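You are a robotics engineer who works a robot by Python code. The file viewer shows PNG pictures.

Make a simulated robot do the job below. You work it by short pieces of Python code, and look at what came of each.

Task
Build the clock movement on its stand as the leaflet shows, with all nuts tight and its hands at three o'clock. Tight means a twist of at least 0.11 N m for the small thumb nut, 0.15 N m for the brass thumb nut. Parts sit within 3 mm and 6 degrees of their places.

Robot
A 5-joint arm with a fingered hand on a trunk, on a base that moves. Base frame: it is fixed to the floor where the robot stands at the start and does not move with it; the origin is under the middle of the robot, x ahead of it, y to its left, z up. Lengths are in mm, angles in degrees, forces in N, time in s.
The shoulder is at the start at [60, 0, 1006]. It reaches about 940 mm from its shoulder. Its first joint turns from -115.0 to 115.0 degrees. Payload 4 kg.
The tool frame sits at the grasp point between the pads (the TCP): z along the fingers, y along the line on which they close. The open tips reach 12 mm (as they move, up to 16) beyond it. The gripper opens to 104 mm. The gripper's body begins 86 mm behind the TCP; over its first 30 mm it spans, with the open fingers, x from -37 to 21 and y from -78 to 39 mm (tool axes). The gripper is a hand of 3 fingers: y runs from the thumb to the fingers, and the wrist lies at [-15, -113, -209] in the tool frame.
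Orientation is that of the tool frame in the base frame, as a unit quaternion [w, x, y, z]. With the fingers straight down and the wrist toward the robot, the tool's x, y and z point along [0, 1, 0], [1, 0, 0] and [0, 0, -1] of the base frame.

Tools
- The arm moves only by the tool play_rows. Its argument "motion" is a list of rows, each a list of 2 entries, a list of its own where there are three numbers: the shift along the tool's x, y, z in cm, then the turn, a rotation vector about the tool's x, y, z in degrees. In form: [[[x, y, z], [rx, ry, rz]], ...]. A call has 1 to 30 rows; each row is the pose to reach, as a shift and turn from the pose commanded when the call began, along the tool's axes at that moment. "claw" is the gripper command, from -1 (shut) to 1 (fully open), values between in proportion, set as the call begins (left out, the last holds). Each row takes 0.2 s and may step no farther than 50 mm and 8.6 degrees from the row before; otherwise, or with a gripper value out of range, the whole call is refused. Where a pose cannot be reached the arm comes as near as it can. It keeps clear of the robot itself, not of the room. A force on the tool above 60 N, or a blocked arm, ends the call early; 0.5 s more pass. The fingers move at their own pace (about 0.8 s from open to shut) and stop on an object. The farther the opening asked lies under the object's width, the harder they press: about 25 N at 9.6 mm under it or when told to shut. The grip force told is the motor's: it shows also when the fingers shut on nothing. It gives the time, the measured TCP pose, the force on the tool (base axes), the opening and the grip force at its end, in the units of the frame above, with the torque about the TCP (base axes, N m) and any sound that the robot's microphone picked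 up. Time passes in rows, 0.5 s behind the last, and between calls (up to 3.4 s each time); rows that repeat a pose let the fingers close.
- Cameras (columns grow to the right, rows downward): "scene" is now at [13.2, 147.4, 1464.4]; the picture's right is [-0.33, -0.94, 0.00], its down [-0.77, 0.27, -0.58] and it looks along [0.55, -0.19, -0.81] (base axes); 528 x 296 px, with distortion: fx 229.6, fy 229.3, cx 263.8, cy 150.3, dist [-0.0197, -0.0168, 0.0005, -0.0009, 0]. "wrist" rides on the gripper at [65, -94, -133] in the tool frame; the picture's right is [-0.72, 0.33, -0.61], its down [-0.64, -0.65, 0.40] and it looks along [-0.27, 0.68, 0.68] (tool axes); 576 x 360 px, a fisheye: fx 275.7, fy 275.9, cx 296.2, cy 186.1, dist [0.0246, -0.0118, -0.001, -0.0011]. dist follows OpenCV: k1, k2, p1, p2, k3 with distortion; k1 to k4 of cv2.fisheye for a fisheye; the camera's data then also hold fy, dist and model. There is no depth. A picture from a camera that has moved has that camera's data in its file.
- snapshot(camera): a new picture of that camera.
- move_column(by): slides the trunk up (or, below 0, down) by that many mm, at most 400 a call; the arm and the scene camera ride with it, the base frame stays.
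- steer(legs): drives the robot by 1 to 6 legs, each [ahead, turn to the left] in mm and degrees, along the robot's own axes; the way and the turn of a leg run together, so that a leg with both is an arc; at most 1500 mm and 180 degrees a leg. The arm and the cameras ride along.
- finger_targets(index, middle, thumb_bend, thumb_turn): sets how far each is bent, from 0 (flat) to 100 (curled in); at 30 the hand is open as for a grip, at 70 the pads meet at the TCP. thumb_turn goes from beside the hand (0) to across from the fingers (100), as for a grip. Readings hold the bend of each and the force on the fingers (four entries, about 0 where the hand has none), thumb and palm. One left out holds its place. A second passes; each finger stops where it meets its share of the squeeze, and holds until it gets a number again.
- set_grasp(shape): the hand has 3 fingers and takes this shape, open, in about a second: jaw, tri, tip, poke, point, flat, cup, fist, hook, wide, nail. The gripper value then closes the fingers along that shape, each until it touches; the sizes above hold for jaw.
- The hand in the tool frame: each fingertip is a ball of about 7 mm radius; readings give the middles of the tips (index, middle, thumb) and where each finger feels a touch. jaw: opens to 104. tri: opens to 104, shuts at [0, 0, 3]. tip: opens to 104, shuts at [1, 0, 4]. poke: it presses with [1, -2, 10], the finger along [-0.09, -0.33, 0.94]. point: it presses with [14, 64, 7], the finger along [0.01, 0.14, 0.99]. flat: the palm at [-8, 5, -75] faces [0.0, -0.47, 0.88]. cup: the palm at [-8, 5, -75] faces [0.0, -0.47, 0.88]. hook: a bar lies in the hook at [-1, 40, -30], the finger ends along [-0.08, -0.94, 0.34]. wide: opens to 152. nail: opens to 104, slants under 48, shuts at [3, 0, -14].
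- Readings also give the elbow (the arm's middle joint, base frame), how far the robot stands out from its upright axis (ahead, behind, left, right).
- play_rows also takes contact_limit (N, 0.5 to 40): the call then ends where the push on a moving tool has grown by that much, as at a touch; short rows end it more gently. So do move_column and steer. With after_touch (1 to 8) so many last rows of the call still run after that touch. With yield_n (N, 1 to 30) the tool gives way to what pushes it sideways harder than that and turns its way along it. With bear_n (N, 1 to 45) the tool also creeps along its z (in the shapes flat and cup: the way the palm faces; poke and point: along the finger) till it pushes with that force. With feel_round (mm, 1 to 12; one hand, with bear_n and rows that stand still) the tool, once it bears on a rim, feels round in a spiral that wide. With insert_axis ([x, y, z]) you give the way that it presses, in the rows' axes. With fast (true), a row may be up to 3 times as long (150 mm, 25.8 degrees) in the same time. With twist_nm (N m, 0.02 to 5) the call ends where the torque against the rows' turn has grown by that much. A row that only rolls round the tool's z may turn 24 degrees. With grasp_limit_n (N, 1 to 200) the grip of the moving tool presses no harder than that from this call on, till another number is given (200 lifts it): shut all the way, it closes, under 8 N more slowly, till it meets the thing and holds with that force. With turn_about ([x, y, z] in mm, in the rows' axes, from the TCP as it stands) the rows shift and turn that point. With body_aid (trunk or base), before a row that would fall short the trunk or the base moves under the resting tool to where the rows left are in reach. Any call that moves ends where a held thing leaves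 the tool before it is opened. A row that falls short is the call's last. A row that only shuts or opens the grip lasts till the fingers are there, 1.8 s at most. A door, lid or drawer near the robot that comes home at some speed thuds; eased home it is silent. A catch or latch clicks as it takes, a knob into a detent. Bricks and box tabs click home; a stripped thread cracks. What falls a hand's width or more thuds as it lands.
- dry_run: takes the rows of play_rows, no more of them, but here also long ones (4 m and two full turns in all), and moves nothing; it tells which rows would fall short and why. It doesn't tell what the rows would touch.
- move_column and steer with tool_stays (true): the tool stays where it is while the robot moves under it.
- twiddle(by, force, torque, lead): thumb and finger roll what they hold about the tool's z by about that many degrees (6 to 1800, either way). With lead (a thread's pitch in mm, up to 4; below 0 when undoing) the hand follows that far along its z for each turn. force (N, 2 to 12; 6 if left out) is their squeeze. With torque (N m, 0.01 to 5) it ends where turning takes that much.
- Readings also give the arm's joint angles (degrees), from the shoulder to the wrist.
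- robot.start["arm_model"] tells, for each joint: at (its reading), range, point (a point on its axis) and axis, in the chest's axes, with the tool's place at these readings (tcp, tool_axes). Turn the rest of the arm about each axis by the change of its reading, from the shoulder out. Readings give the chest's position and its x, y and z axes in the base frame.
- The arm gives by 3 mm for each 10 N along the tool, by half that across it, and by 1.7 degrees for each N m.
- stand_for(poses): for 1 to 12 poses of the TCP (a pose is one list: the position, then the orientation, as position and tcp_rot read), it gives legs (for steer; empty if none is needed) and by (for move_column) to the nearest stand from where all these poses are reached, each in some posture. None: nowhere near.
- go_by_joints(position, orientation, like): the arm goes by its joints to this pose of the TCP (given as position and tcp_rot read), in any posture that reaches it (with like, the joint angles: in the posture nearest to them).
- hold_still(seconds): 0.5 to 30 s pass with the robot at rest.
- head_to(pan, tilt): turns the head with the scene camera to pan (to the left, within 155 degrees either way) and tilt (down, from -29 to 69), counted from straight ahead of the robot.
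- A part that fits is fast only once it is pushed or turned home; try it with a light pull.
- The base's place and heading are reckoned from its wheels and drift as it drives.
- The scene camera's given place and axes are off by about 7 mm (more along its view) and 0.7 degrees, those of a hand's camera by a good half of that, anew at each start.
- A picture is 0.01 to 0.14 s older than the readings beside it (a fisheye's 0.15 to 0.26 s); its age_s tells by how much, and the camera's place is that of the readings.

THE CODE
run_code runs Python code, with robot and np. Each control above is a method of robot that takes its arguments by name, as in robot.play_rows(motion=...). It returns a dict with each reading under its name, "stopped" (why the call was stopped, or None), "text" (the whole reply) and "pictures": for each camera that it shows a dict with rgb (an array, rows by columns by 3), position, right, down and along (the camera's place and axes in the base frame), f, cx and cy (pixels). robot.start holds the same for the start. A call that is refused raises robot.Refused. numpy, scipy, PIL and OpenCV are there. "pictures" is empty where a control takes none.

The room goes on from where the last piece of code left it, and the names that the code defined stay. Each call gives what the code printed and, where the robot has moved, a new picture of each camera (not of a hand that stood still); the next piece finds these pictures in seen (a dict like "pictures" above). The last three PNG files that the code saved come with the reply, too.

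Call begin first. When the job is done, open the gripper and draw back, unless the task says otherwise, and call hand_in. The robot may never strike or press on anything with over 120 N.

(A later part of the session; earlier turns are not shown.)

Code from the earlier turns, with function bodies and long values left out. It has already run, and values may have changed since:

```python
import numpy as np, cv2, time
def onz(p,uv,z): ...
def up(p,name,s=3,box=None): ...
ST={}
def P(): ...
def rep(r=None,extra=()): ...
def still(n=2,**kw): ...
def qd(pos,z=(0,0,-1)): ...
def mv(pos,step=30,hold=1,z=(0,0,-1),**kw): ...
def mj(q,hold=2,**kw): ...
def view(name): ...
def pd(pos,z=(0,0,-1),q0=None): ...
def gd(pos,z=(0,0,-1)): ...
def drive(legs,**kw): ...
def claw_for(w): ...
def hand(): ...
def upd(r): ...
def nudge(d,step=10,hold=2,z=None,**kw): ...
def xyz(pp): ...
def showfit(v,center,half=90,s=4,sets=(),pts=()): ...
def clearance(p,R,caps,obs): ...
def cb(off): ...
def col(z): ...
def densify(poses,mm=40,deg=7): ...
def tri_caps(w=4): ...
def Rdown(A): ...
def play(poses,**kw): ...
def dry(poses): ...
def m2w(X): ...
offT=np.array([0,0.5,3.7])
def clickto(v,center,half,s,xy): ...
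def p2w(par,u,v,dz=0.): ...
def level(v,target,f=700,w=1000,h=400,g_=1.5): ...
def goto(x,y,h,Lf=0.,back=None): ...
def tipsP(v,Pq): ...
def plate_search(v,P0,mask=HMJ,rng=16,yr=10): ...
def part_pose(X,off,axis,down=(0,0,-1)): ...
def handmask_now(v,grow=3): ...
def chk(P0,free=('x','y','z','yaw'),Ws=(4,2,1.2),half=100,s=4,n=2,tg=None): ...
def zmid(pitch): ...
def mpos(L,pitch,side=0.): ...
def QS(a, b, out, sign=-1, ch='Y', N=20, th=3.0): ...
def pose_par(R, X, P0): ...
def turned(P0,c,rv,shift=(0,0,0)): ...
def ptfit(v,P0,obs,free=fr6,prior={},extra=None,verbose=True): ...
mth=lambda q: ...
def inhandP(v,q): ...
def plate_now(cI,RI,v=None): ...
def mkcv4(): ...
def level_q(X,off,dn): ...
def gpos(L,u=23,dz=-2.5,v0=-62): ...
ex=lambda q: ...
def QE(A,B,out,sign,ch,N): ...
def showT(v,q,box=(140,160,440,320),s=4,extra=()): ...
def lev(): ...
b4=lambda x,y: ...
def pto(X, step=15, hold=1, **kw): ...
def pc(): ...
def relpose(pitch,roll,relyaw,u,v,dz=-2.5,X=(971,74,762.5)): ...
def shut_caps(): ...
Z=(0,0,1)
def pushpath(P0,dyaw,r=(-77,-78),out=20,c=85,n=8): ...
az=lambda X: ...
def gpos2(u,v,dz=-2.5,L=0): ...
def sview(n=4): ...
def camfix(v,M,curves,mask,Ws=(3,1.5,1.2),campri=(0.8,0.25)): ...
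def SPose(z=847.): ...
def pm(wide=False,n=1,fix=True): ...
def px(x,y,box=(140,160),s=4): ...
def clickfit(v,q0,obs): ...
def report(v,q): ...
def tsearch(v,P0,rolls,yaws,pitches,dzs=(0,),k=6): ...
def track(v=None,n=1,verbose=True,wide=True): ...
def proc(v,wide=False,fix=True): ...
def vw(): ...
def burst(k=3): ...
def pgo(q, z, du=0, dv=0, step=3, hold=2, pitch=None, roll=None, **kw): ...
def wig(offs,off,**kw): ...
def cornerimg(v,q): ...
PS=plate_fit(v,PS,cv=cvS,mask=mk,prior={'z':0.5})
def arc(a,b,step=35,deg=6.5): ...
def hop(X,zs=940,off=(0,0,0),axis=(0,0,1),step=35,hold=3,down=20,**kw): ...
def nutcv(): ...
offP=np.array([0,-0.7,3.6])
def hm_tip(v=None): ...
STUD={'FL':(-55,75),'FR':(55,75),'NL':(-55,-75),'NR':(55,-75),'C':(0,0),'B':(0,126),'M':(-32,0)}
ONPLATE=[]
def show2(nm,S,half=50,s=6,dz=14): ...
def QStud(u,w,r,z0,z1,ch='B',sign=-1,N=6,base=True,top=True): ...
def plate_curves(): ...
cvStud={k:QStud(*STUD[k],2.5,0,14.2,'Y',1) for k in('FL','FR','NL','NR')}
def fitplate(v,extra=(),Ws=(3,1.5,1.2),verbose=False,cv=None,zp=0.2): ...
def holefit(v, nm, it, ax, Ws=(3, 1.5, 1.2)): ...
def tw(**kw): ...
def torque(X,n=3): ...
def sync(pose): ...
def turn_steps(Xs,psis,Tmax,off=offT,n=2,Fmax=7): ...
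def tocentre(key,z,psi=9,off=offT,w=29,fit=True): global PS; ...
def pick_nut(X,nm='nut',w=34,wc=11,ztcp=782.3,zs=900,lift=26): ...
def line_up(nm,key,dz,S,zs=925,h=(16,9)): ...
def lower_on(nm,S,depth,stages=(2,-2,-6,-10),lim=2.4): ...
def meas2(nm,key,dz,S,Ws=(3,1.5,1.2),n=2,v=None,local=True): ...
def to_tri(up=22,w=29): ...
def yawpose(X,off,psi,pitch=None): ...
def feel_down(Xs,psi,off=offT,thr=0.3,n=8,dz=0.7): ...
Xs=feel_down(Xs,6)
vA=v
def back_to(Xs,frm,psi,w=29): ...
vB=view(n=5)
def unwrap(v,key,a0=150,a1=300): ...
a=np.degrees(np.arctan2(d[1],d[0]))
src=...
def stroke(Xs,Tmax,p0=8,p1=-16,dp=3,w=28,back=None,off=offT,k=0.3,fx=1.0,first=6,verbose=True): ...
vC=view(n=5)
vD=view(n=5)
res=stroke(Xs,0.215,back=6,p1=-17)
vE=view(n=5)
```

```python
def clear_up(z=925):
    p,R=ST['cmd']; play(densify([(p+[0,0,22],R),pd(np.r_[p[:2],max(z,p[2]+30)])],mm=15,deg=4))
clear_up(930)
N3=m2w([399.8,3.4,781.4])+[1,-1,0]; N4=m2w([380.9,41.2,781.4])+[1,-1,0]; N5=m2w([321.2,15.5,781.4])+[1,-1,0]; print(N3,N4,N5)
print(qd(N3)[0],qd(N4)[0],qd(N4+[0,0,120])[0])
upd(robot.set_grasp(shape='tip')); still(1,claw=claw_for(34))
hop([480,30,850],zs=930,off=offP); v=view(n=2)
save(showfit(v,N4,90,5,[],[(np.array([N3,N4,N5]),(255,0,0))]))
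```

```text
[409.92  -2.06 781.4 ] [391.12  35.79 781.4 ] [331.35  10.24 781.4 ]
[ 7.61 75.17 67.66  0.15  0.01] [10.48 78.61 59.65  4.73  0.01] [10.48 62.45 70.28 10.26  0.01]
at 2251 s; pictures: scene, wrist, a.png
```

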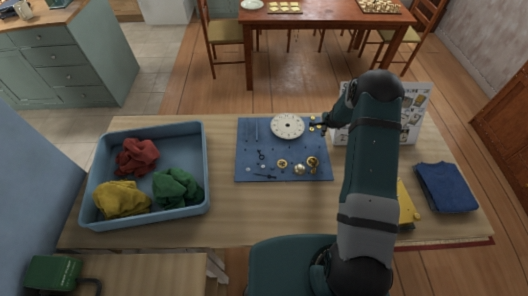

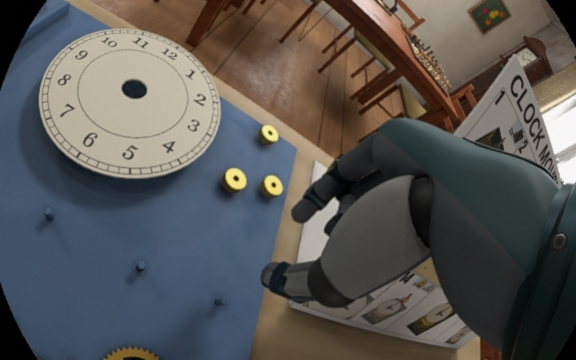

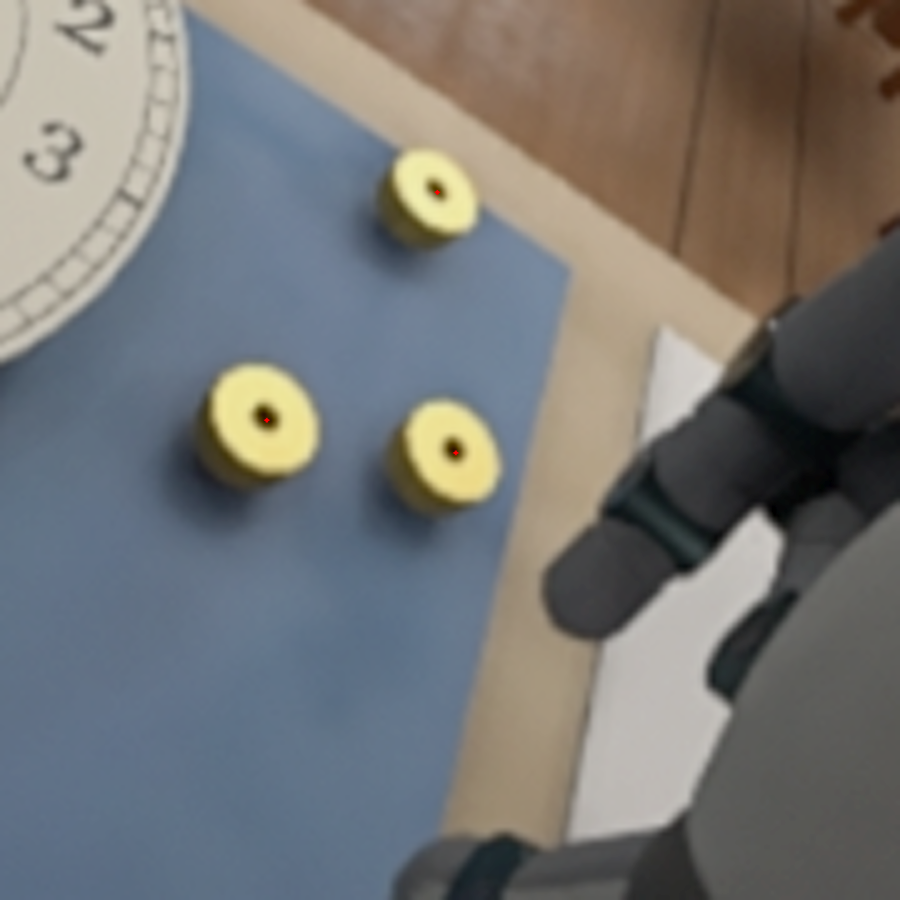

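```python
print(onz(v,clickto(v,N4,90,5,(660,325)),762),onz(v,clickto(v,N4,90,5,(570,870)),762))
S_=pick_nut(N3,zs=850); im0=S_['im']
PS.update(x=806.6,y=266.7,yaw=189.2,z=847.0)
nudge([0,0,30],step=15,hold=0); hop([600,0,930],zs=900,hold=0)
line_up('nut','FR',14.2,S_,h=(15,12)); save(np.vstack([np.hstack([im0,np.zeros((400,700,3),np.uint8)]),S_['im']]))
```

```text
[[298.8   87.14 762.  ]] [[450.82  98.15 762.  ]]
x=409.37±0.21 y=-2.63±0.17 z=781.41±0.30 | n 32 med 0.27
  w 34.6 gf 0.0 ff [0.1, 0.0, 0.0, 0.1, 0.0, 0.0] tips [[0.7, 23.5, 3.7], [-8.6, -3.8, -47.0], [0.3, -24.6, 3.4]] touch None
  in tool [ 0.05 -0.8   1.99] [409.3  -2.7 783.9]
  w 15.4 gf 5.5 ff [4.8, 0.1, 0.1, 0.1, 4.9, 0.1] tips [[0.0, 14.4, 4.3], [-8.5, -1.9, -56.5], [0.1, -15.7, 3.2]] touch [[-0.7, 10.5, 3.9], None, [-0.8, -10.0, 4.0]]
  w 15.4 gf 5.6 ff [4.8, 0.1, 0.1, 0.1, 4.8, 0.0] tips [[0.0, 14.4, 4.3], [-8.5, -1.9, -56.5], [0.1, -15.7, 3.2]] touch [[-1.0, 9.7, 4.1], None, [-0.2, -10.1, 2.5]]
  top [-0.41  1.11  0.73] bottom [-2.32 -1.36 12.31] axis deg [ -9.12 -11.76]
  w 16.1 gf 4.8 ff [4.9, 0.0, 0.0, 0.0, 4.9, 0.0] tips [[0.0, 14.4, 4.3], [-8.5, -1.9, -56.5], [0.1, -15.7, 3.2]] touch [[-1.3, 10.6, 3.9], None, [-1.7, -9.8, 3.0]]
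  top [-0.9   0.76  0.72] target-bottom [ -0.76  -0.06 -14.75] plate [806.9, 266.9, 846.9, 189.2] 58 local [-0.28 -0.21] 16
  top [-0.93  0.73  0.72] target-bottom [  0.29  -0.46 -13.94] plate [807.4, 267.1, 846.8, 189.3] 55 local [-0.33 -0.31] 15
  top [-0.91  0.71  0.72] target-bottom [ -0.89  -0.08 -12.22] plate [806.2, 266.7, 846.8, 189.2] 55 local [-0.43 -0.27] 15
  targets [[723.6  309.05 861.45]
 [723.93 308.59 861.51]
 [723.04 308.48 861.29]]
at 2272 s; pictures: scene, wrist, a.png
```

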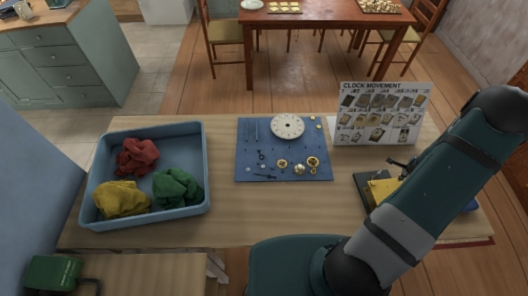

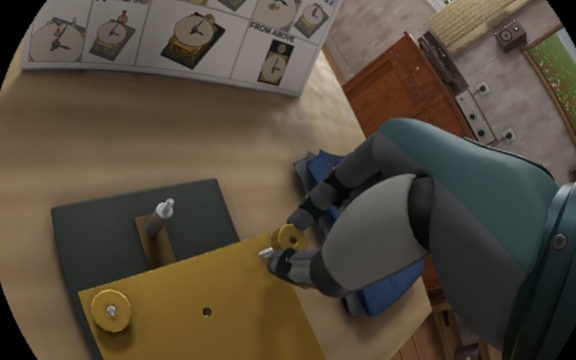

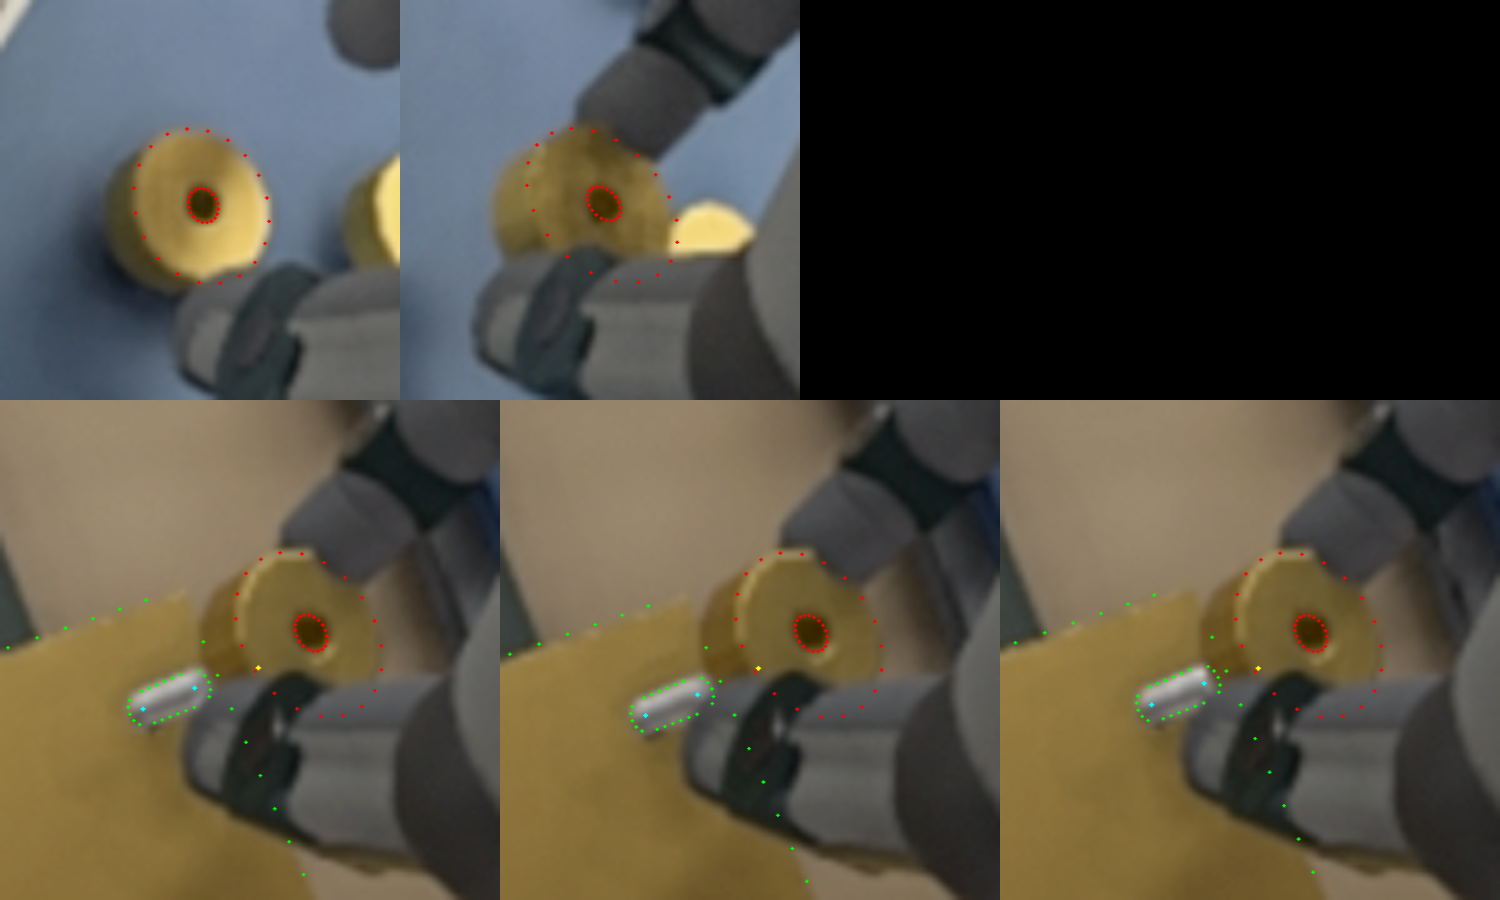

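```python
S_['ax']=np.array([-0.012,-0.02,1.]); S_['bot']=S_['it']+S_['ax']*12
dep=lower_on('nut',S_,13.0); hand()
v=view(n=2); save(gain(up(v,None,6,(245,195,345,295)),1.3))
```

```text
z 2.0 [722.7 308.9 875.2] [ 0.06  0.07 -0.47] [4.9, 0.1, 4.9] 
  z -2.0 [722.5 308.3 872.9] [ 0.16  0.2  -0.03] [5.0, 0.0, 4.9] 
  z -6.0 [723.2 308.6 867.7] [-0.32  0.77 -0.12] [4.9, 0.1, 4.4] 
  z -10.0 [722.9 307.9 863.6] [-0.26  1.65  0.65] [5.4, 0.0, 3.8] 
  extra: {'stopped in row 5': "the force on the tool changed by as much as was asked; the commanded pose now lies on the row's line, as far a"}
  z -12.8 [722.4 309.  861.3] [-1.46  1.74 -0.69] [5.3, 0.1, 4.0] STOP
  w 14.9 gf 5.2 ff [5.3, 0.1, 0.1, 0.0, 4.0, 0.1] tips [[0.0, 14.4, 4.3], [-8.5, -1.9, -56.5], [-1.0, -14.4, 3.0]] touch [[-1.4, 10.0, 4.1], None, [-2.1, -8.8, 2.5]]
at 2279 s; pictures: scene, wrist, a.png
```

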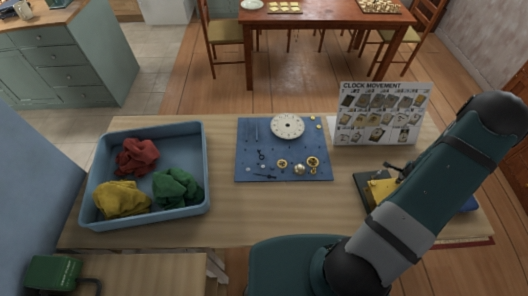

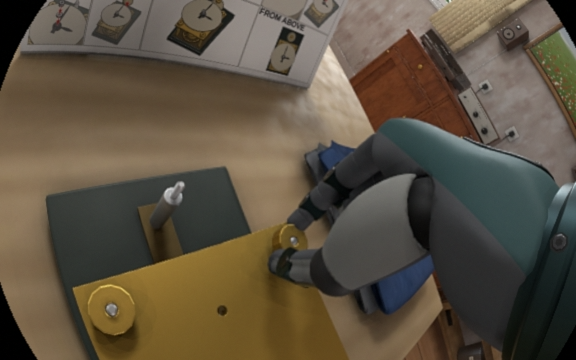

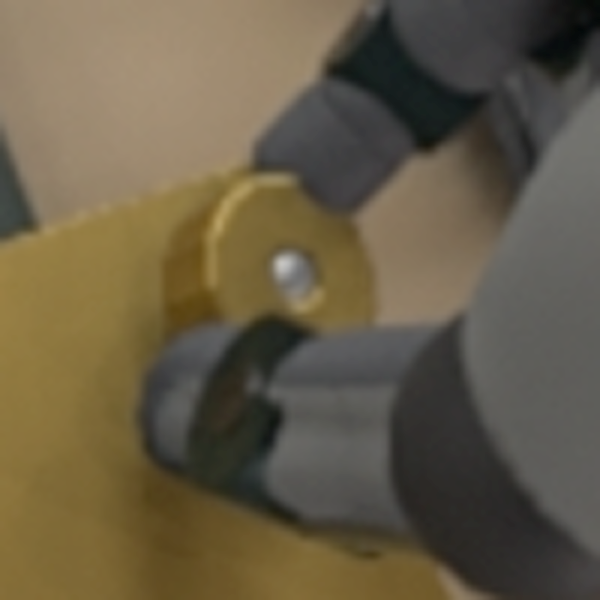

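```python
nudge([-0.5,0.8,-0.8],hold=3); print(P(),ST['mean force'])
still(3,claw=claw_for(28),grasp_limit_n=200); nudge([0,0,-0.8],hold=2); hand()
r=tw(by=1250,force=8,torque=0.05,lead=0.1); hand()
v=view(n=2); save(gain(up(v,None,6,(245,195,345,295)),1.3))
```

```text
[722.5 309.4 860.8] [-0.23, -0.7, -0.12]
  w 25.8 gf 0.1 ff [0.0, 0.1, 0.0, 0.0, 0.0, 0.1] tips [[0.1, 21.0, 4.2], [-7.8, -4.0, -47.9], [-0.4, -22.5, 2.5]] touch None
{'stopped': 'the twist at the wrist rose to the torque asked for', 'clock': 2330.1, 'position': [722.6, 309.0, 859.8], 'mean force': [0.08, 0.01, 0.11], 'moment': [0.01, 0.01, 0.02], 'fingers rolled': 1012.0, 'strokes': 23}
  w 22.1 gf 0.1 ff [0.0, 0.1, 0.0, 0.0, 0.0, 0.0] tips [[-0.1, 18.9, 4.1], [-7.9, -3.1, -52.4], [1.3, -20.3, 3.2]] touch None
at 2330 s; pictures: scene, wrist, a.png
```

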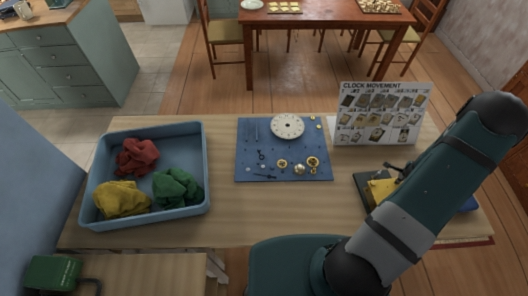

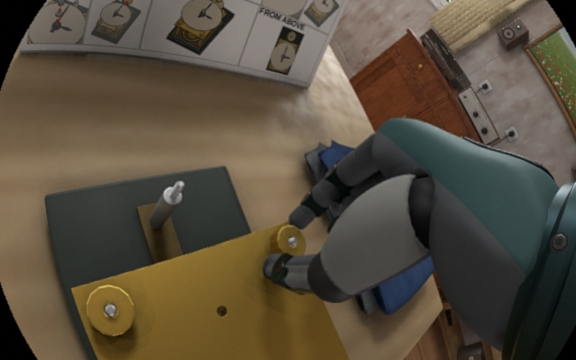

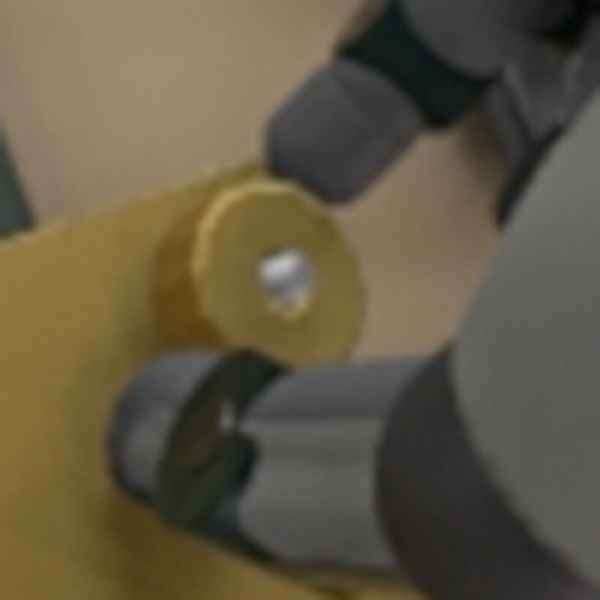

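```python
src='''
def tighten(key,xy,z0=856.0,goal=0.185,n=6,p0=8,p1=-17,feel=True,**kw):
    Xs=np.r_[xy,z0]; still(2,claw=claw_for(29)); a=cb(offT)
    ps=densify([(ST['cmd'][0]+[0,0,max(0,z0+16-a[2])],ST['cmd'][1]),yawpose(Xs+[0,0,16],offT,p0+2)],mm=15,deg=5); play(ps); sync(ps[-1])
    r=play([yawpose(Xs+[0,0,dz],offT,p0) for dz in(11,7,4,2,1,0,0)],contact_limit=3.5)
    if r['stopped']: rep(); hand()
    if feel: Xs=feel_down(Xs,p0)
    back=None; best=[]
    for i in range(n):
        res=stroke(Xs,goal+0.02,p0=p0,p1=p1,back=back,**kw)
        if res is None: break
        back=res[1]; best.append(round(float(res[0]),3))
        if res[0]>goal or len(best)>1 and best[-1]<0.03 and best[-2]<0.03: break
    print(best); return Xs,back
'''
open('lib57.py','w').write(src); exec(src)
to_tri()
ONPLATE.append((55,75,847,860.5,11.5)); cvStud.pop('FR',None); cvS=plate_curves()
Xs,bk=tighten('FR',[723.0,309.2],n=4)
```

```text
felt at cmd z 854.6 tcp [723.5 307.5 858.8] [0.0, 0.1, 0.7] [None, None, [4.3, -26.3, 11.9]]
grip 25.2 [-1.   1.6  2.3] tcp z 858.8 [  7.2  12.5   3.8  -9.   12.7   3.7   0.2 -14.7   2.9]
   2:0.076(1.6,2.8) -1:0.119(1.3,0.9) -4:0.120(1.2,0.9) -7:0.099(-0.3,2.6) -10:0.123(-1.6,2.6) -13:0.137(-3.5,1.0) BAD [  8.4  13.7  -9.2   7.6   1.8 -13.9][3.4 1.3 1. ]
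grip 17.7 [-0.6 -0.5 -0.1] tcp z 859.3 [  9.6  13.1   2.8  -8.8  12.5   3.5   0.1 -14.3   2. ]
   2:0.005(1.2,0.2) -1:0.035(-0.1,0.7) -4:0.040(1.5,0.0) -7:0.061(-0.3,0.6) -10:0.139(2.3,0.3) -13:0.189(0.9,0.8) -15:0.189(-0.3,0.4) -17:0.212(-2.6,0.0)
[0.137, 0.212]
at 2384 s; pictures: scene, wrist
```

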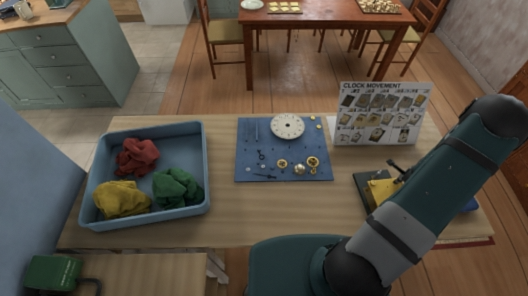

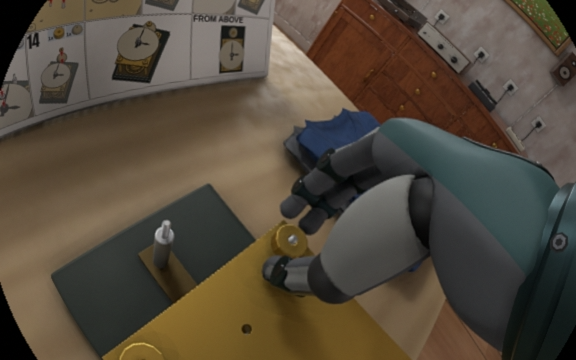

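```python
clear_up(890)
X=p2w(PS,*STUD['FL'],0); hop(np.r_[X[:2],885],zs=885,off=offT); v=view(n=2); Pp=fitplate(v,verbose=True); print(p2w(Pp,*STUD['FL']))
Xs,bk=tighten('FL',(p2w(Pp,*STUD['FL'])[:2]+[741.5,199.7])/2,n=2,p1=-16)
```

```text
x=805.98±0.09 y=265.73±0.22 z=847.03±0.17 yaw=189.45±0.11 | n 81 med 0.33
[741.04 199.16 847.03]
  felt at cmd z 853.9 tcp [741.6 199.  857.5] [0.0, 0.1, 2.1] [None, None, [-2.2, -24.3, 12.2]]
  extra: {'stopped in row 5': "the force on the tool changed by as much as was asked; the commanded pose now lies on the row's line, as far a"}
grip 24.9 [ 1.4 -2.  -0.5] tcp z 858.6 [ 10.5  12.9   3.9 -10.4  16.1   3.8  -1.  -10.9   3.8]
   2:0.110(2.1,-1.8) -1:0.169(2.2,-2.0) -3:0.174(-3.3,-1.3) -5:0.129(-0.2,0.2) -8:0.133(3.6,0.3) -11:0.139(3.7,0.2) -14:0.210(4.9,0.3)
[0.21]
at 2415 s; pictures: scene, wrist
```

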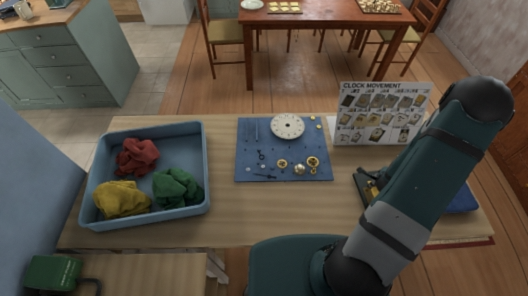

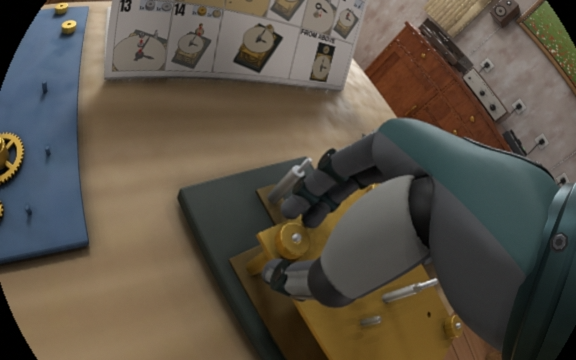

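```python
clear_up(900)
upd(robot.set_grasp(shape='tip')); still(1,claw=claw_for(34))
hop([500,20,850],zs=900,off=offP,hold=0)
S_=pick_nut(N4+[-0.5,-0.5,0],zs=840); im0=S_['im']; print(S_['ax'])
nudge([0,0,30],step=15,hold=0); hop([650,30,945],zs=900,hold=1); col(1320); gd(P()); hand()
save(im0)
```

```text
x=390.43±0.19 y=35.24±0.18 z=781.43±0.30 | n 33 med 0.18
  w 34.9 gf 0.1 ff [0.0, 0.0, 0.0, 0.0, 0.0, 0.0] tips [[1.1, 23.6, 3.9], [-8.8, -4.4, -46.9], [-0.3, -25.5, 3.0]] touch None
  in tool [-0.11  0.27  1.8 ] [391.3  35.2 783.6]
  w 19.1 gf 5.1 ff [4.4, 0.0, 0.0, 0.0, 4.3, 0.0] tips [[-0.3, 13.0, 4.2], [-10.3, -3.0, -55.1], [0.3, -18.3, 3.0]] touch [[0.9, 8.4, 3.6], None, [0.0, -12.1, 2.4]]
  w 19.1 gf 5.2 ff [4.4, 0.0, 0.1, 0.0, 4.4, 0.0] tips [[-0.3, 13.0, 4.2], [-10.3, -3.0, -55.1], [0.3, -18.3, 3.0]] touch [[0.6, 9.1, 3.7], None, [-0.1, -12.0, 2.6]]
  top [-0.45 -0.07  0.67] bottom [-1.68 -0.81 12.58] axis deg [-5.86 -3.55]
[-0.1  -0.06  0.99]
  w 19.1 gf 4.6 ff [4.3, 0.0, 0.0, 0.0, 4.3, 0.1] tips [[-0.3, 13.0, 4.2], [-10.3, -3.0, -55.1], [-0.3, -17.0, 3.2]] touch [[-0.2, 8.6, 4.4], None, [-0.2, -11.7, 3.0]]
at 2440 s; pictures: scene, wrist, a.png
```

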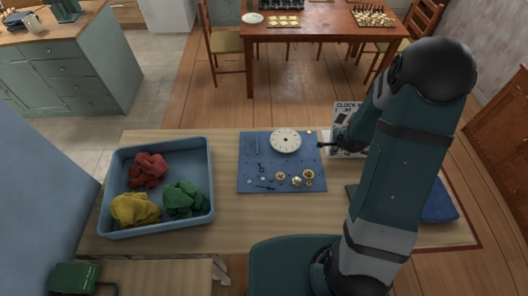

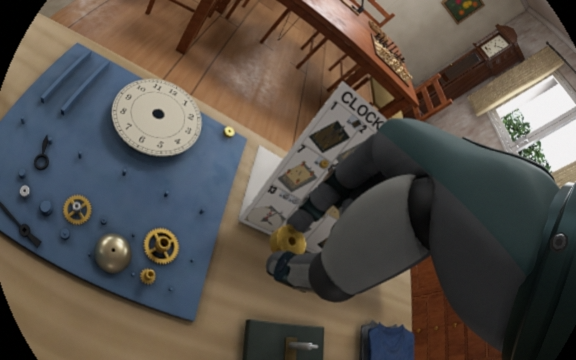

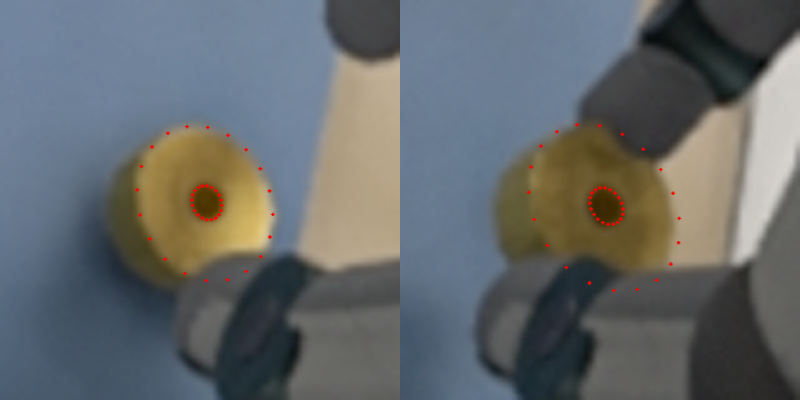

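```python
S_['ax']=np.array([-0.03,-0.04,1.])
ps=densify([part_pose(p,offP,Z) for p in arc(cb(offP),np.r_[p2w(PS,*STUD['NL'])[:2]+[-10,10],930])]); dry(ps[:30])
hop(p2w(PS,-75,-40,85),zs=930,off=offP,hold=0)
line_up('nut','NL',14.2,S_,zs=905,h=(15,12)); save(S_['im'])
```

```text
every row is in reach
  w 18.6 gf 4.5 ff [4.1, 0.0, 0.0, 0.1, 4.1, 0.1] tips [[-0.3, 13.0, 4.2], [-10.3, -3.0, -55.1], [-0.3, -17.0, 3.2]] touch [[0.6, 8.8, 4.0], None, [-0.3, -10.8, 2.9]]
  top [-0.3  -0.21  0.67] target-bottom [ -0.46  -0.39 -15.39] plate [806.1, 266.7, 847.0, 189.0] 169 local [-0.3  -0.39] 20
  top [-0.32 -0.17  0.67] target-bottom [ -0.54   0.23 -13.79] plate [806.2, 266.8, 846.6, 189.1] 163 local [-0.56 -0.45] 17
  top [-0.3  -0.22  0.67] target-bottom [  0.05   0.3  -11.91] plate [805.9, 266.9, 847.0, 189.2] 165 local [-0.51 -0.45] 11
  targets [[888.93 223.8  860.81]
 [888.38 224.08 861.02]
 [888.44 224.33 861.11]]
at 2447 s; pictures: scene, wrist, a.png
```

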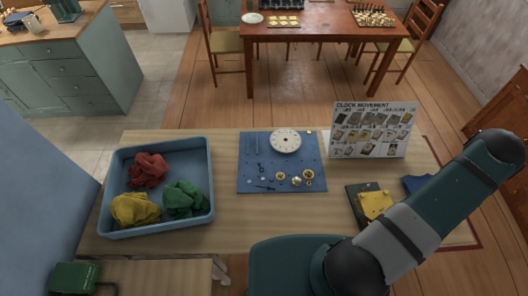

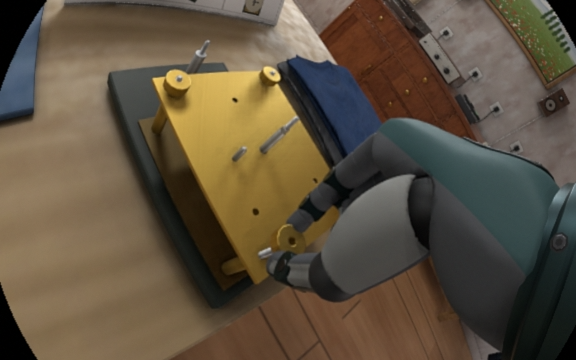

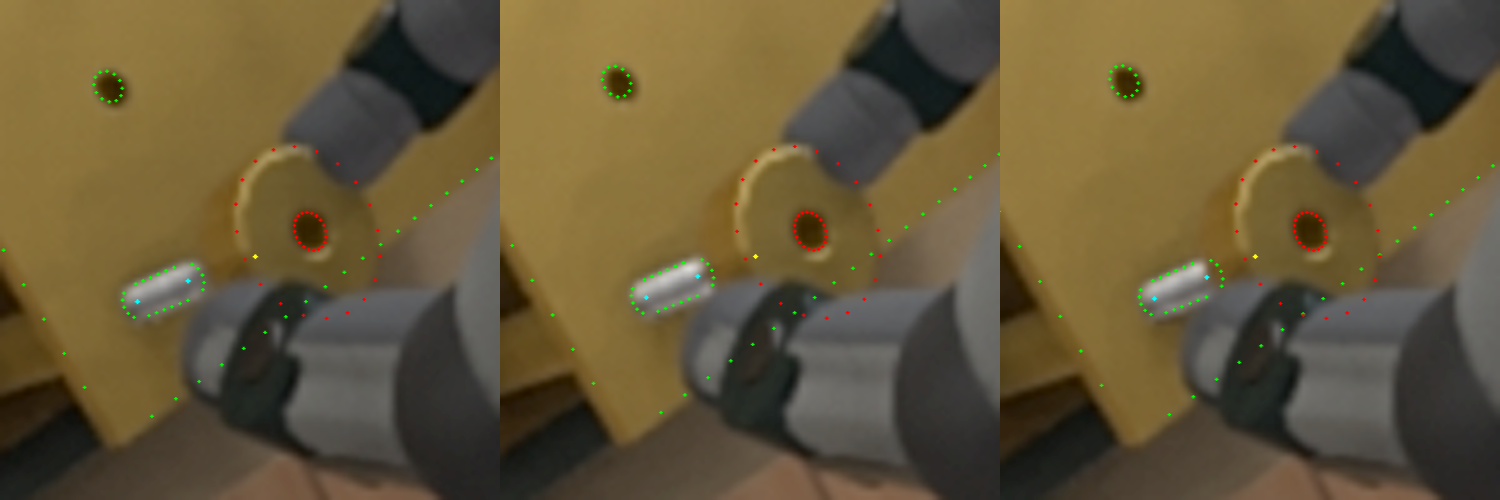

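```python
S_['T']+=[0.15,0.1,0]
dep=lower_on('nut',S_,13.0); hand()
v=view(n=2); save(gain(up(v,None,6,(245,195,345,295)),1.3))
```

```text
z 2.0 [887.5 223.5 875.5] [-0.04  0.11 -0.42] [4.3, 0.0, 4.2] 
  z -2.0 [889.2 224.9 871.7] [-0.21  0.72 -0.09] [4.6, 0.1, 4.0] 
  z -6.0 [888.1 224.7 868.2] [ 0.17  0.62 -0.23] [4.3, 0.0, 4.2] 
  z -10.0 [888.1 224.5 864. ] [-0.12  0.56 -0.06] [4.3, 0.1, 4.1] 
  z -13.0 [888.5 224.2 861.8] [ 0.43  1.4  -0.16] [4.6, 0.1, 3.8] 
  w 18.7 gf 5.0 ff [4.6, 0.1, 0.0, 0.1, 3.8, 0.1] tips [[0.3, 14.7, 3.8], [-10.3, -3.0, -55.1], [-0.3, -17.0, 3.2]] touch [[-0.1, 10.1, 4.7], None, [-0.6, -11.3, 1.0]]
at 2454 s; pictures: scene, wrist, a.png
```

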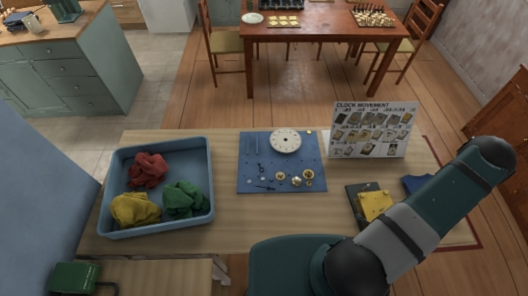

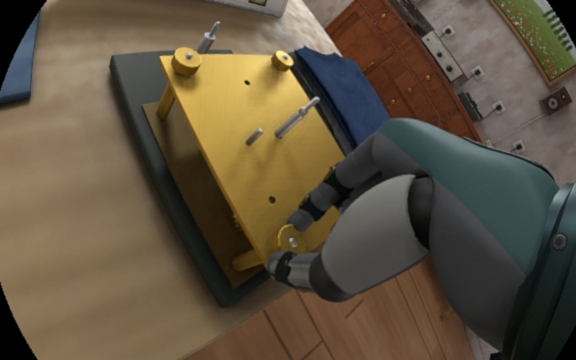

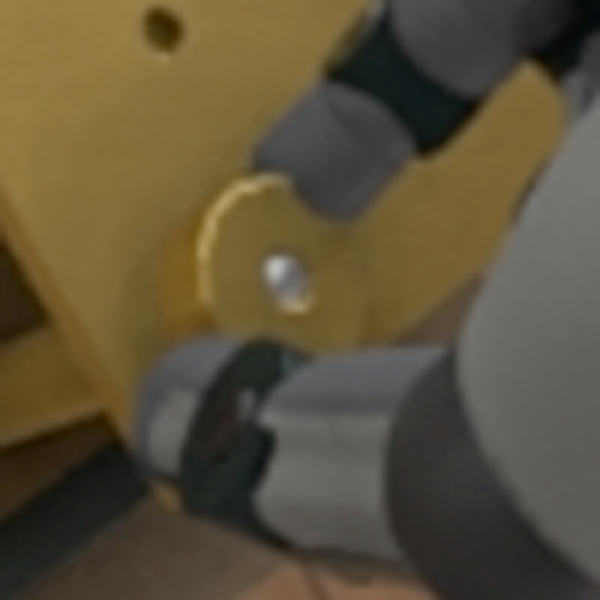

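```python
nudge([0.1,0.4,-0.8],hold=3); print(P(),ST['mean force'])
still(3,claw=claw_for(28),grasp_limit_n=200); nudge([0,0,-0.8],hold=2); hand(); print(P())
r=tw(by=1250,force=8,torque=0.05,lead=0.1); hand()
v=view(n=2); save(gain(up(v,None,6,(245,195,345,295)),1.3))
```

```text
[889.  225.9 860. ] [0.37, 0.65, 2.47]
  w 28.9 gf 0.0 ff [0.0, 0.0, 0.0, 0.0, 0.0, 0.0] tips [[0.8, 21.8, 4.2], [-8.2, -3.1, -48.6], [0.0, -21.6, 2.3]] touch None
[889.7 224.3 859.7]
{'stopped': 'the twist at the wrist rose to the torque asked for', 'clock': 2502.8, 'position': [890.0, 223.9, 859.8], 'mean force': [0.17, -0.47, -0.19], 'moment': [-0.01, -0.04, 0.01], 'fingers rolled': 986.0, 'strokes': 22}
  w 25.7 gf 0.1 ff [0.0, 0.0, 0.0, 0.0, 0.1, 0.0] tips [[0.3, 18.6, 3.4], [-8.0, -3.1, -51.1], [0.2, -20.2, 2.1]] touch None
at 2503 s; pictures: scene, wrist, a.png
```

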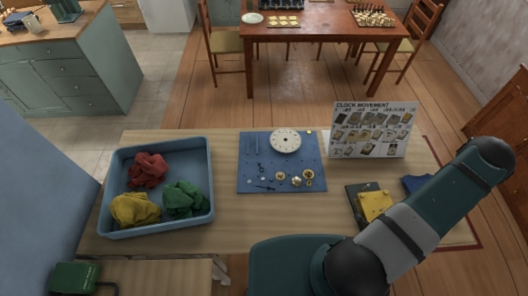

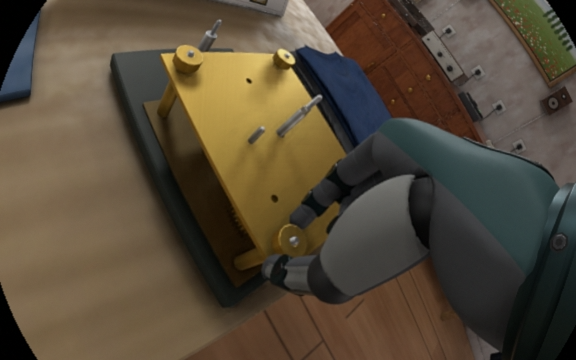

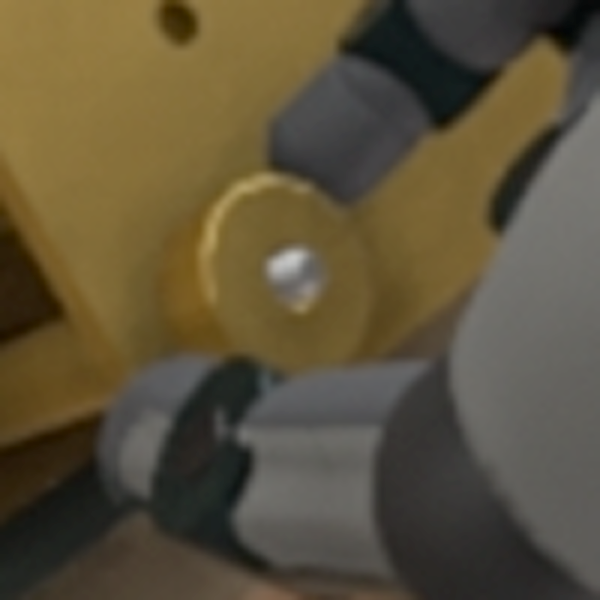

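```python
to_tri()
ONPLATE.append((-55,-75,847,860.5,11.5)); cvStud.pop('NL',None); cvS=plate_curves()
Xs,bk=tighten('NL',[889.0,224.7],n=4)
```

```text
felt at cmd z 854.6 tcp [887.7 223.7 858.3] [1.6, 0.0, 0.0] [[12.6, 21.8, 11.8], None, None]
grip 24.9 [ 1.3 -2.1  0.1] tcp z 858.3 [  9.1  11.2   4.7  -7.9  12.7   3.6   0.3 -14.    3.1]
   2:0.001(4.3,0.1) -1:0.009(0.9,0.1) -4:0.084(0.3,0.5) -7:0.109(0.8,-0.5) -10:0.116(0.6,0.5) -13:0.146(2.0,0.2) -16:0.101(2.4,-0.0)
grip 24.8 [-2.2 -2.2  0.3] tcp z 858.1 [  9.6  12.    3.6 -10.   14.    2.7   1.4 -12.9   1.6]
   2:-0.026(2.8,0.4) -1:0.019(3.1,0.3) -4:0.026(1.2,0.6) -7:0.153(4.7,0.2) -10:0.109(5.2,0.8) -13:0.151(4.4,0.8) -16:0.095(3.3,0.2)
grip 24.6 [ 3.2  1.5 -0.2] tcp z 858.8 [  9.6  10.6   3.6  -8.8  13.    2.1  -1.4 -14.1   2.3]
   2:0.116(-1.3,-0.0) -1:0.099(0.7,0.3) BAD [ 10.   11.3  -8.8  13.    7.  -11.4][ 0.2 -1.3  0.3]
grip 24.9 [1.6 1.8 1.3] tcp z 857.4 [  8.2  11.3   3.1  -7.4  14.5   4.1  -0.8 -14.5   1.8]
   2:0.128(1.2,-0.1) -1:0.139(0.1,0.2) -4:0.158(5.0,-0.3) BAD [ 10.8  10.3  -8.7  11.8   6.3 -13.1][-4.  -3.1 -0.3]
[0.146, 0.153, 0.116, 0.158]
at 2577 s; pictures: scene, wrist
```

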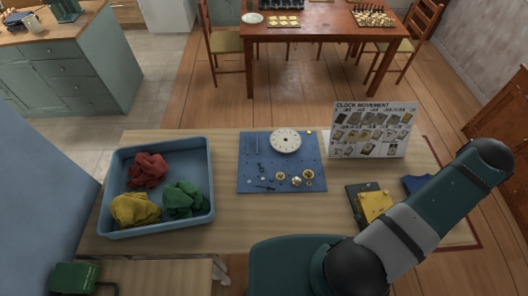

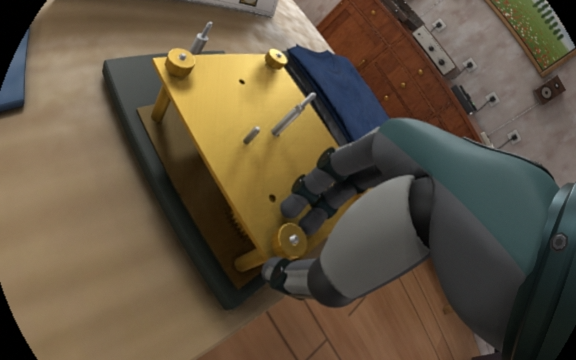

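```python
Xs,bk=tighten('NL',[890.4,225.9],n=3,z0=855.3)
```

```text
felt at cmd z 854.6 tcp [889.5 224.6 858.5] [2.7, 0.0, 0.0] [[13.0, 21.0, 12.1], None, None]
grip 25.6 [2.9 1.  3.3] tcp z 858.3 [  9.5  12.9   4.3  -9.5  12.5   4.2  -0.9 -12.4   2.7]
  extra: {'stopped in row 2': "the force on the tool changed by as much as was asked; the commanded pose now lies on the row's line, as far a"}
   2:0.155(3.2,0.7) 0:0.134(0.7,0.1) -3:0.190(0.9,0.3) -5:0.145(-3.9,-0.1) BAD [  8.6  13.8  -8.9  11.7  -0.4 -13.1][ 3.5  1.8 -0.1]
[0.19]
at 2595 s; pictures: scene, wrist
```

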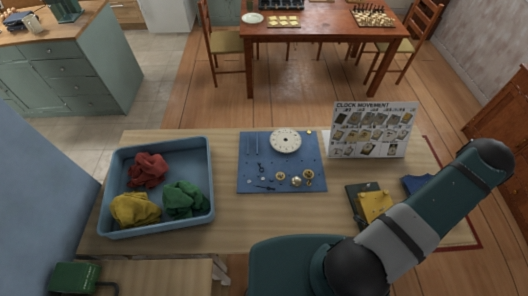

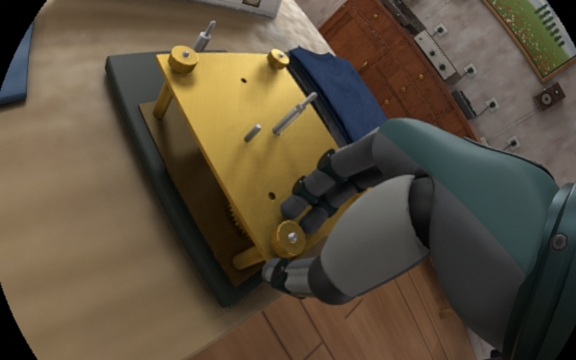

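```python
Xs[2]+=0.4
for i in range(2):
    res=stroke(Xs,0.205,back=bk,p1=-17,k=0.2); bk=res[1]
    if res[0]>0.2: break
```

```text
grip 25.1 [0.8 1.1 1.2] tcp z 859.5 [  8.   13.2   4.1  -7.9  12.6   3.1  -1.2 -12.8   2.8]
  extra: {'stopped in row 2': "the force on the tool changed by as much as was asked; the commanded pose now lies on the row's line, as far a"}
   2:0.114(2.2,-0.0) -1:0.123(-2.5,-0.2) -4:0.156(-2.3,0.4) -6:0.178(-3.3,0.3) -8:-0.092(-8.6,1.0) BAD [ 10.6  14.3  -9.6   7.2   3.7 -12.9][8.5 2.5 1. ]
grip 25.6 [0.2 0.5 1.1] tcp z 859.1 [  9.6  13.5   3.5  -9.   12.4   4.2   1.9 -13.8   2.5]
   2:0.036(2.9,0.5) -1:0.046(0.7,0.3) -4:0.130(2.3,0.5) -7:0.188(1.6,0.6) -9:0.201(0.4,0.2) -11:0.216(-0.0,0.4)
at 2635 s; pictures: scene, wrist
```

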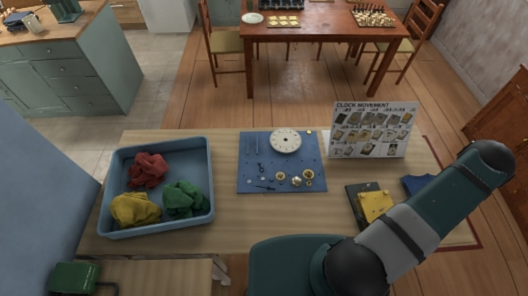

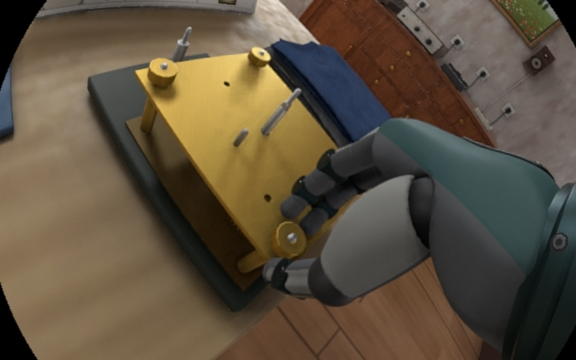

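```python
clear_up(930)
obs={'arbor':(p2w(PS,0,0,0),p2w(PS,0,0,48),3.5)}
for A in (137,150,160,170,180,189,205):
    R=Rdown(A); p=p2w(PS,-32,0,18)-R@np.array([0,0.5,-1.3])
    print(A,[clearance(p,R,tri_caps(w),obs)['arbor'] for w in(4,12,20)])
hop([680,-20,945],zs=945,hold=1); col(1100); gd(P())
MW=m2w([605,-147.1,787.7])+[1,-1,0]; CN=m2w([643.8,-4.4,801])+[1,-1,0]; HW=m2w([591,-7,795.5])+[1,-1,0]
mv([700,20,850],hold=3); v1=view(n=3)
mv([690,-110,830],hold=3); v2=view(n=3)
ims=[level(v1,(CN+HW)/2-[0,0,12],f=1900,w=900,h=700,g_=1.4)[0],level(v2,MW-[0,0,8],f=2600,w=800,h=700,g_=1.4)[0]]
save(np.hstack(ims))
```

```text
137 [-0.4, -0.3, 0.1]
150 [5.0, 5.3, 5.3]
160 [8.4, 8.4, 8.5]
170 [10.7, 10.8, 11.5]
180 [12.3, 13.3, 14.8]
189 [14.0, 15.6, 17.7]
205 [17.3, 19.9, 21.5]
  OFF from cmd [ 4.6 -7.2 -8.4]
at 2647 s; pictures: scene, wrist, a.png
```

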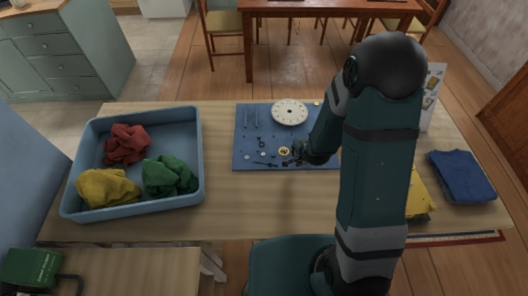

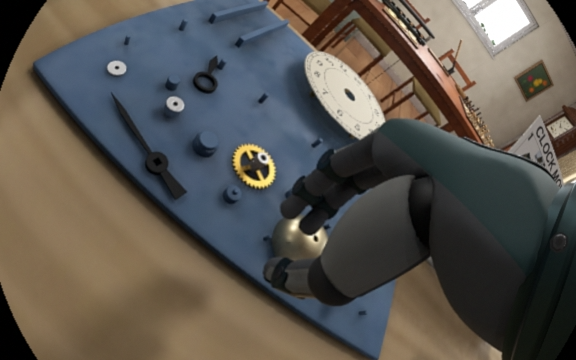

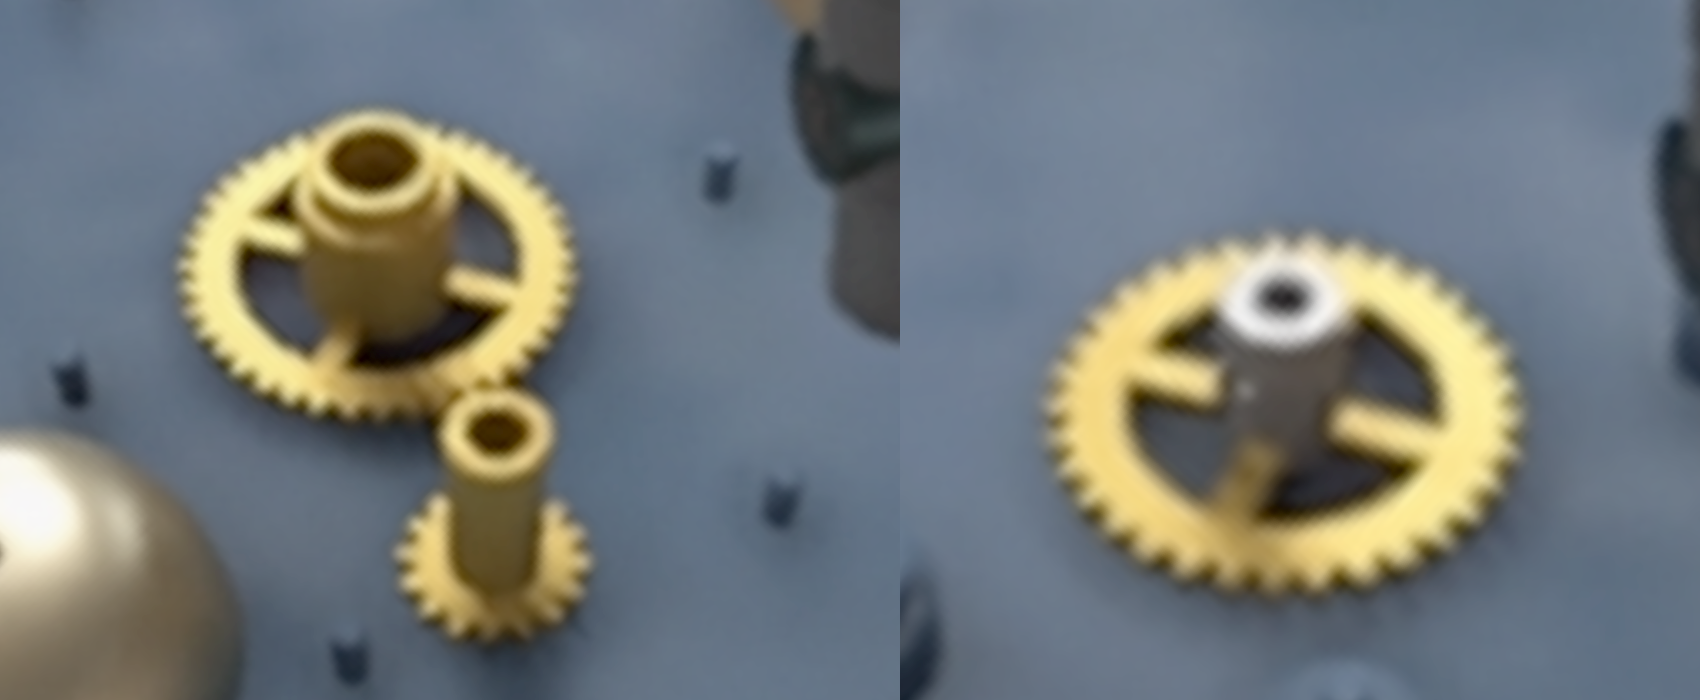

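```python
mv([680,-70,990],hold=1)
legs=goto(1262,215,182); print(legs); drive(legs)
def refit(zs=935):
    global PS
    out=[]
    for du,dv in ((45,-30),(25,-60)):
        X=p2w(PS,du,dv,0); X[2]=zs; mj(qd(X+[0,0,20])[0],hold=0) if not out else None; gd(X); still(3); v=view(n=2); mk=handmask_now(v)
        if not out: PS=dict(plate_search(v,PS,mk),z=847.0)
        out.append(fitplate(v,verbose=True,Ws=(4,2,1.2)))
    for k in('x','y','yaw'): PS[k]=float(np.mean([o[k] for o in out]))
    return v
PSold=dict(PS); v=refit(); save(showfit(v,xyz(PS),150,3,[(PS,cvS,(0,255,0))]))
```

```text
[[0, np.float64(67.27832367761971)], [np.float64(-283.64939626235764), 0], [0, np.float64(-67.50778747721102)]]
base [1255.5, 203.9, -178.6] shoulder [1200.31  204.55 1101.4 ]
Traceback (most recent call last):
  File "code292", line 12, in <module>
    PSold=dict(PS); v=refit(); save(showfit(v,xyz(PS),150,3,[(PS,cvS,(0,255,0))]))
                      ~~~~~^^
  File "code292", line 7, in refit
    X=p2w(PS,du,dv,0); X[2]=zs; mj(qd(X+[0,0,20])[0],hold=0) if not out else None; gd(X); still(3); v=view(n=2); mk=handmask_now(v)
                                                                                   ~~^^^
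IKErr: [829.02 315.92 935.  ] 0.0 [ 20.01   5.31 145.55  -7.87   0.  ]
at 2659 s; pictures: scene, wrist
```

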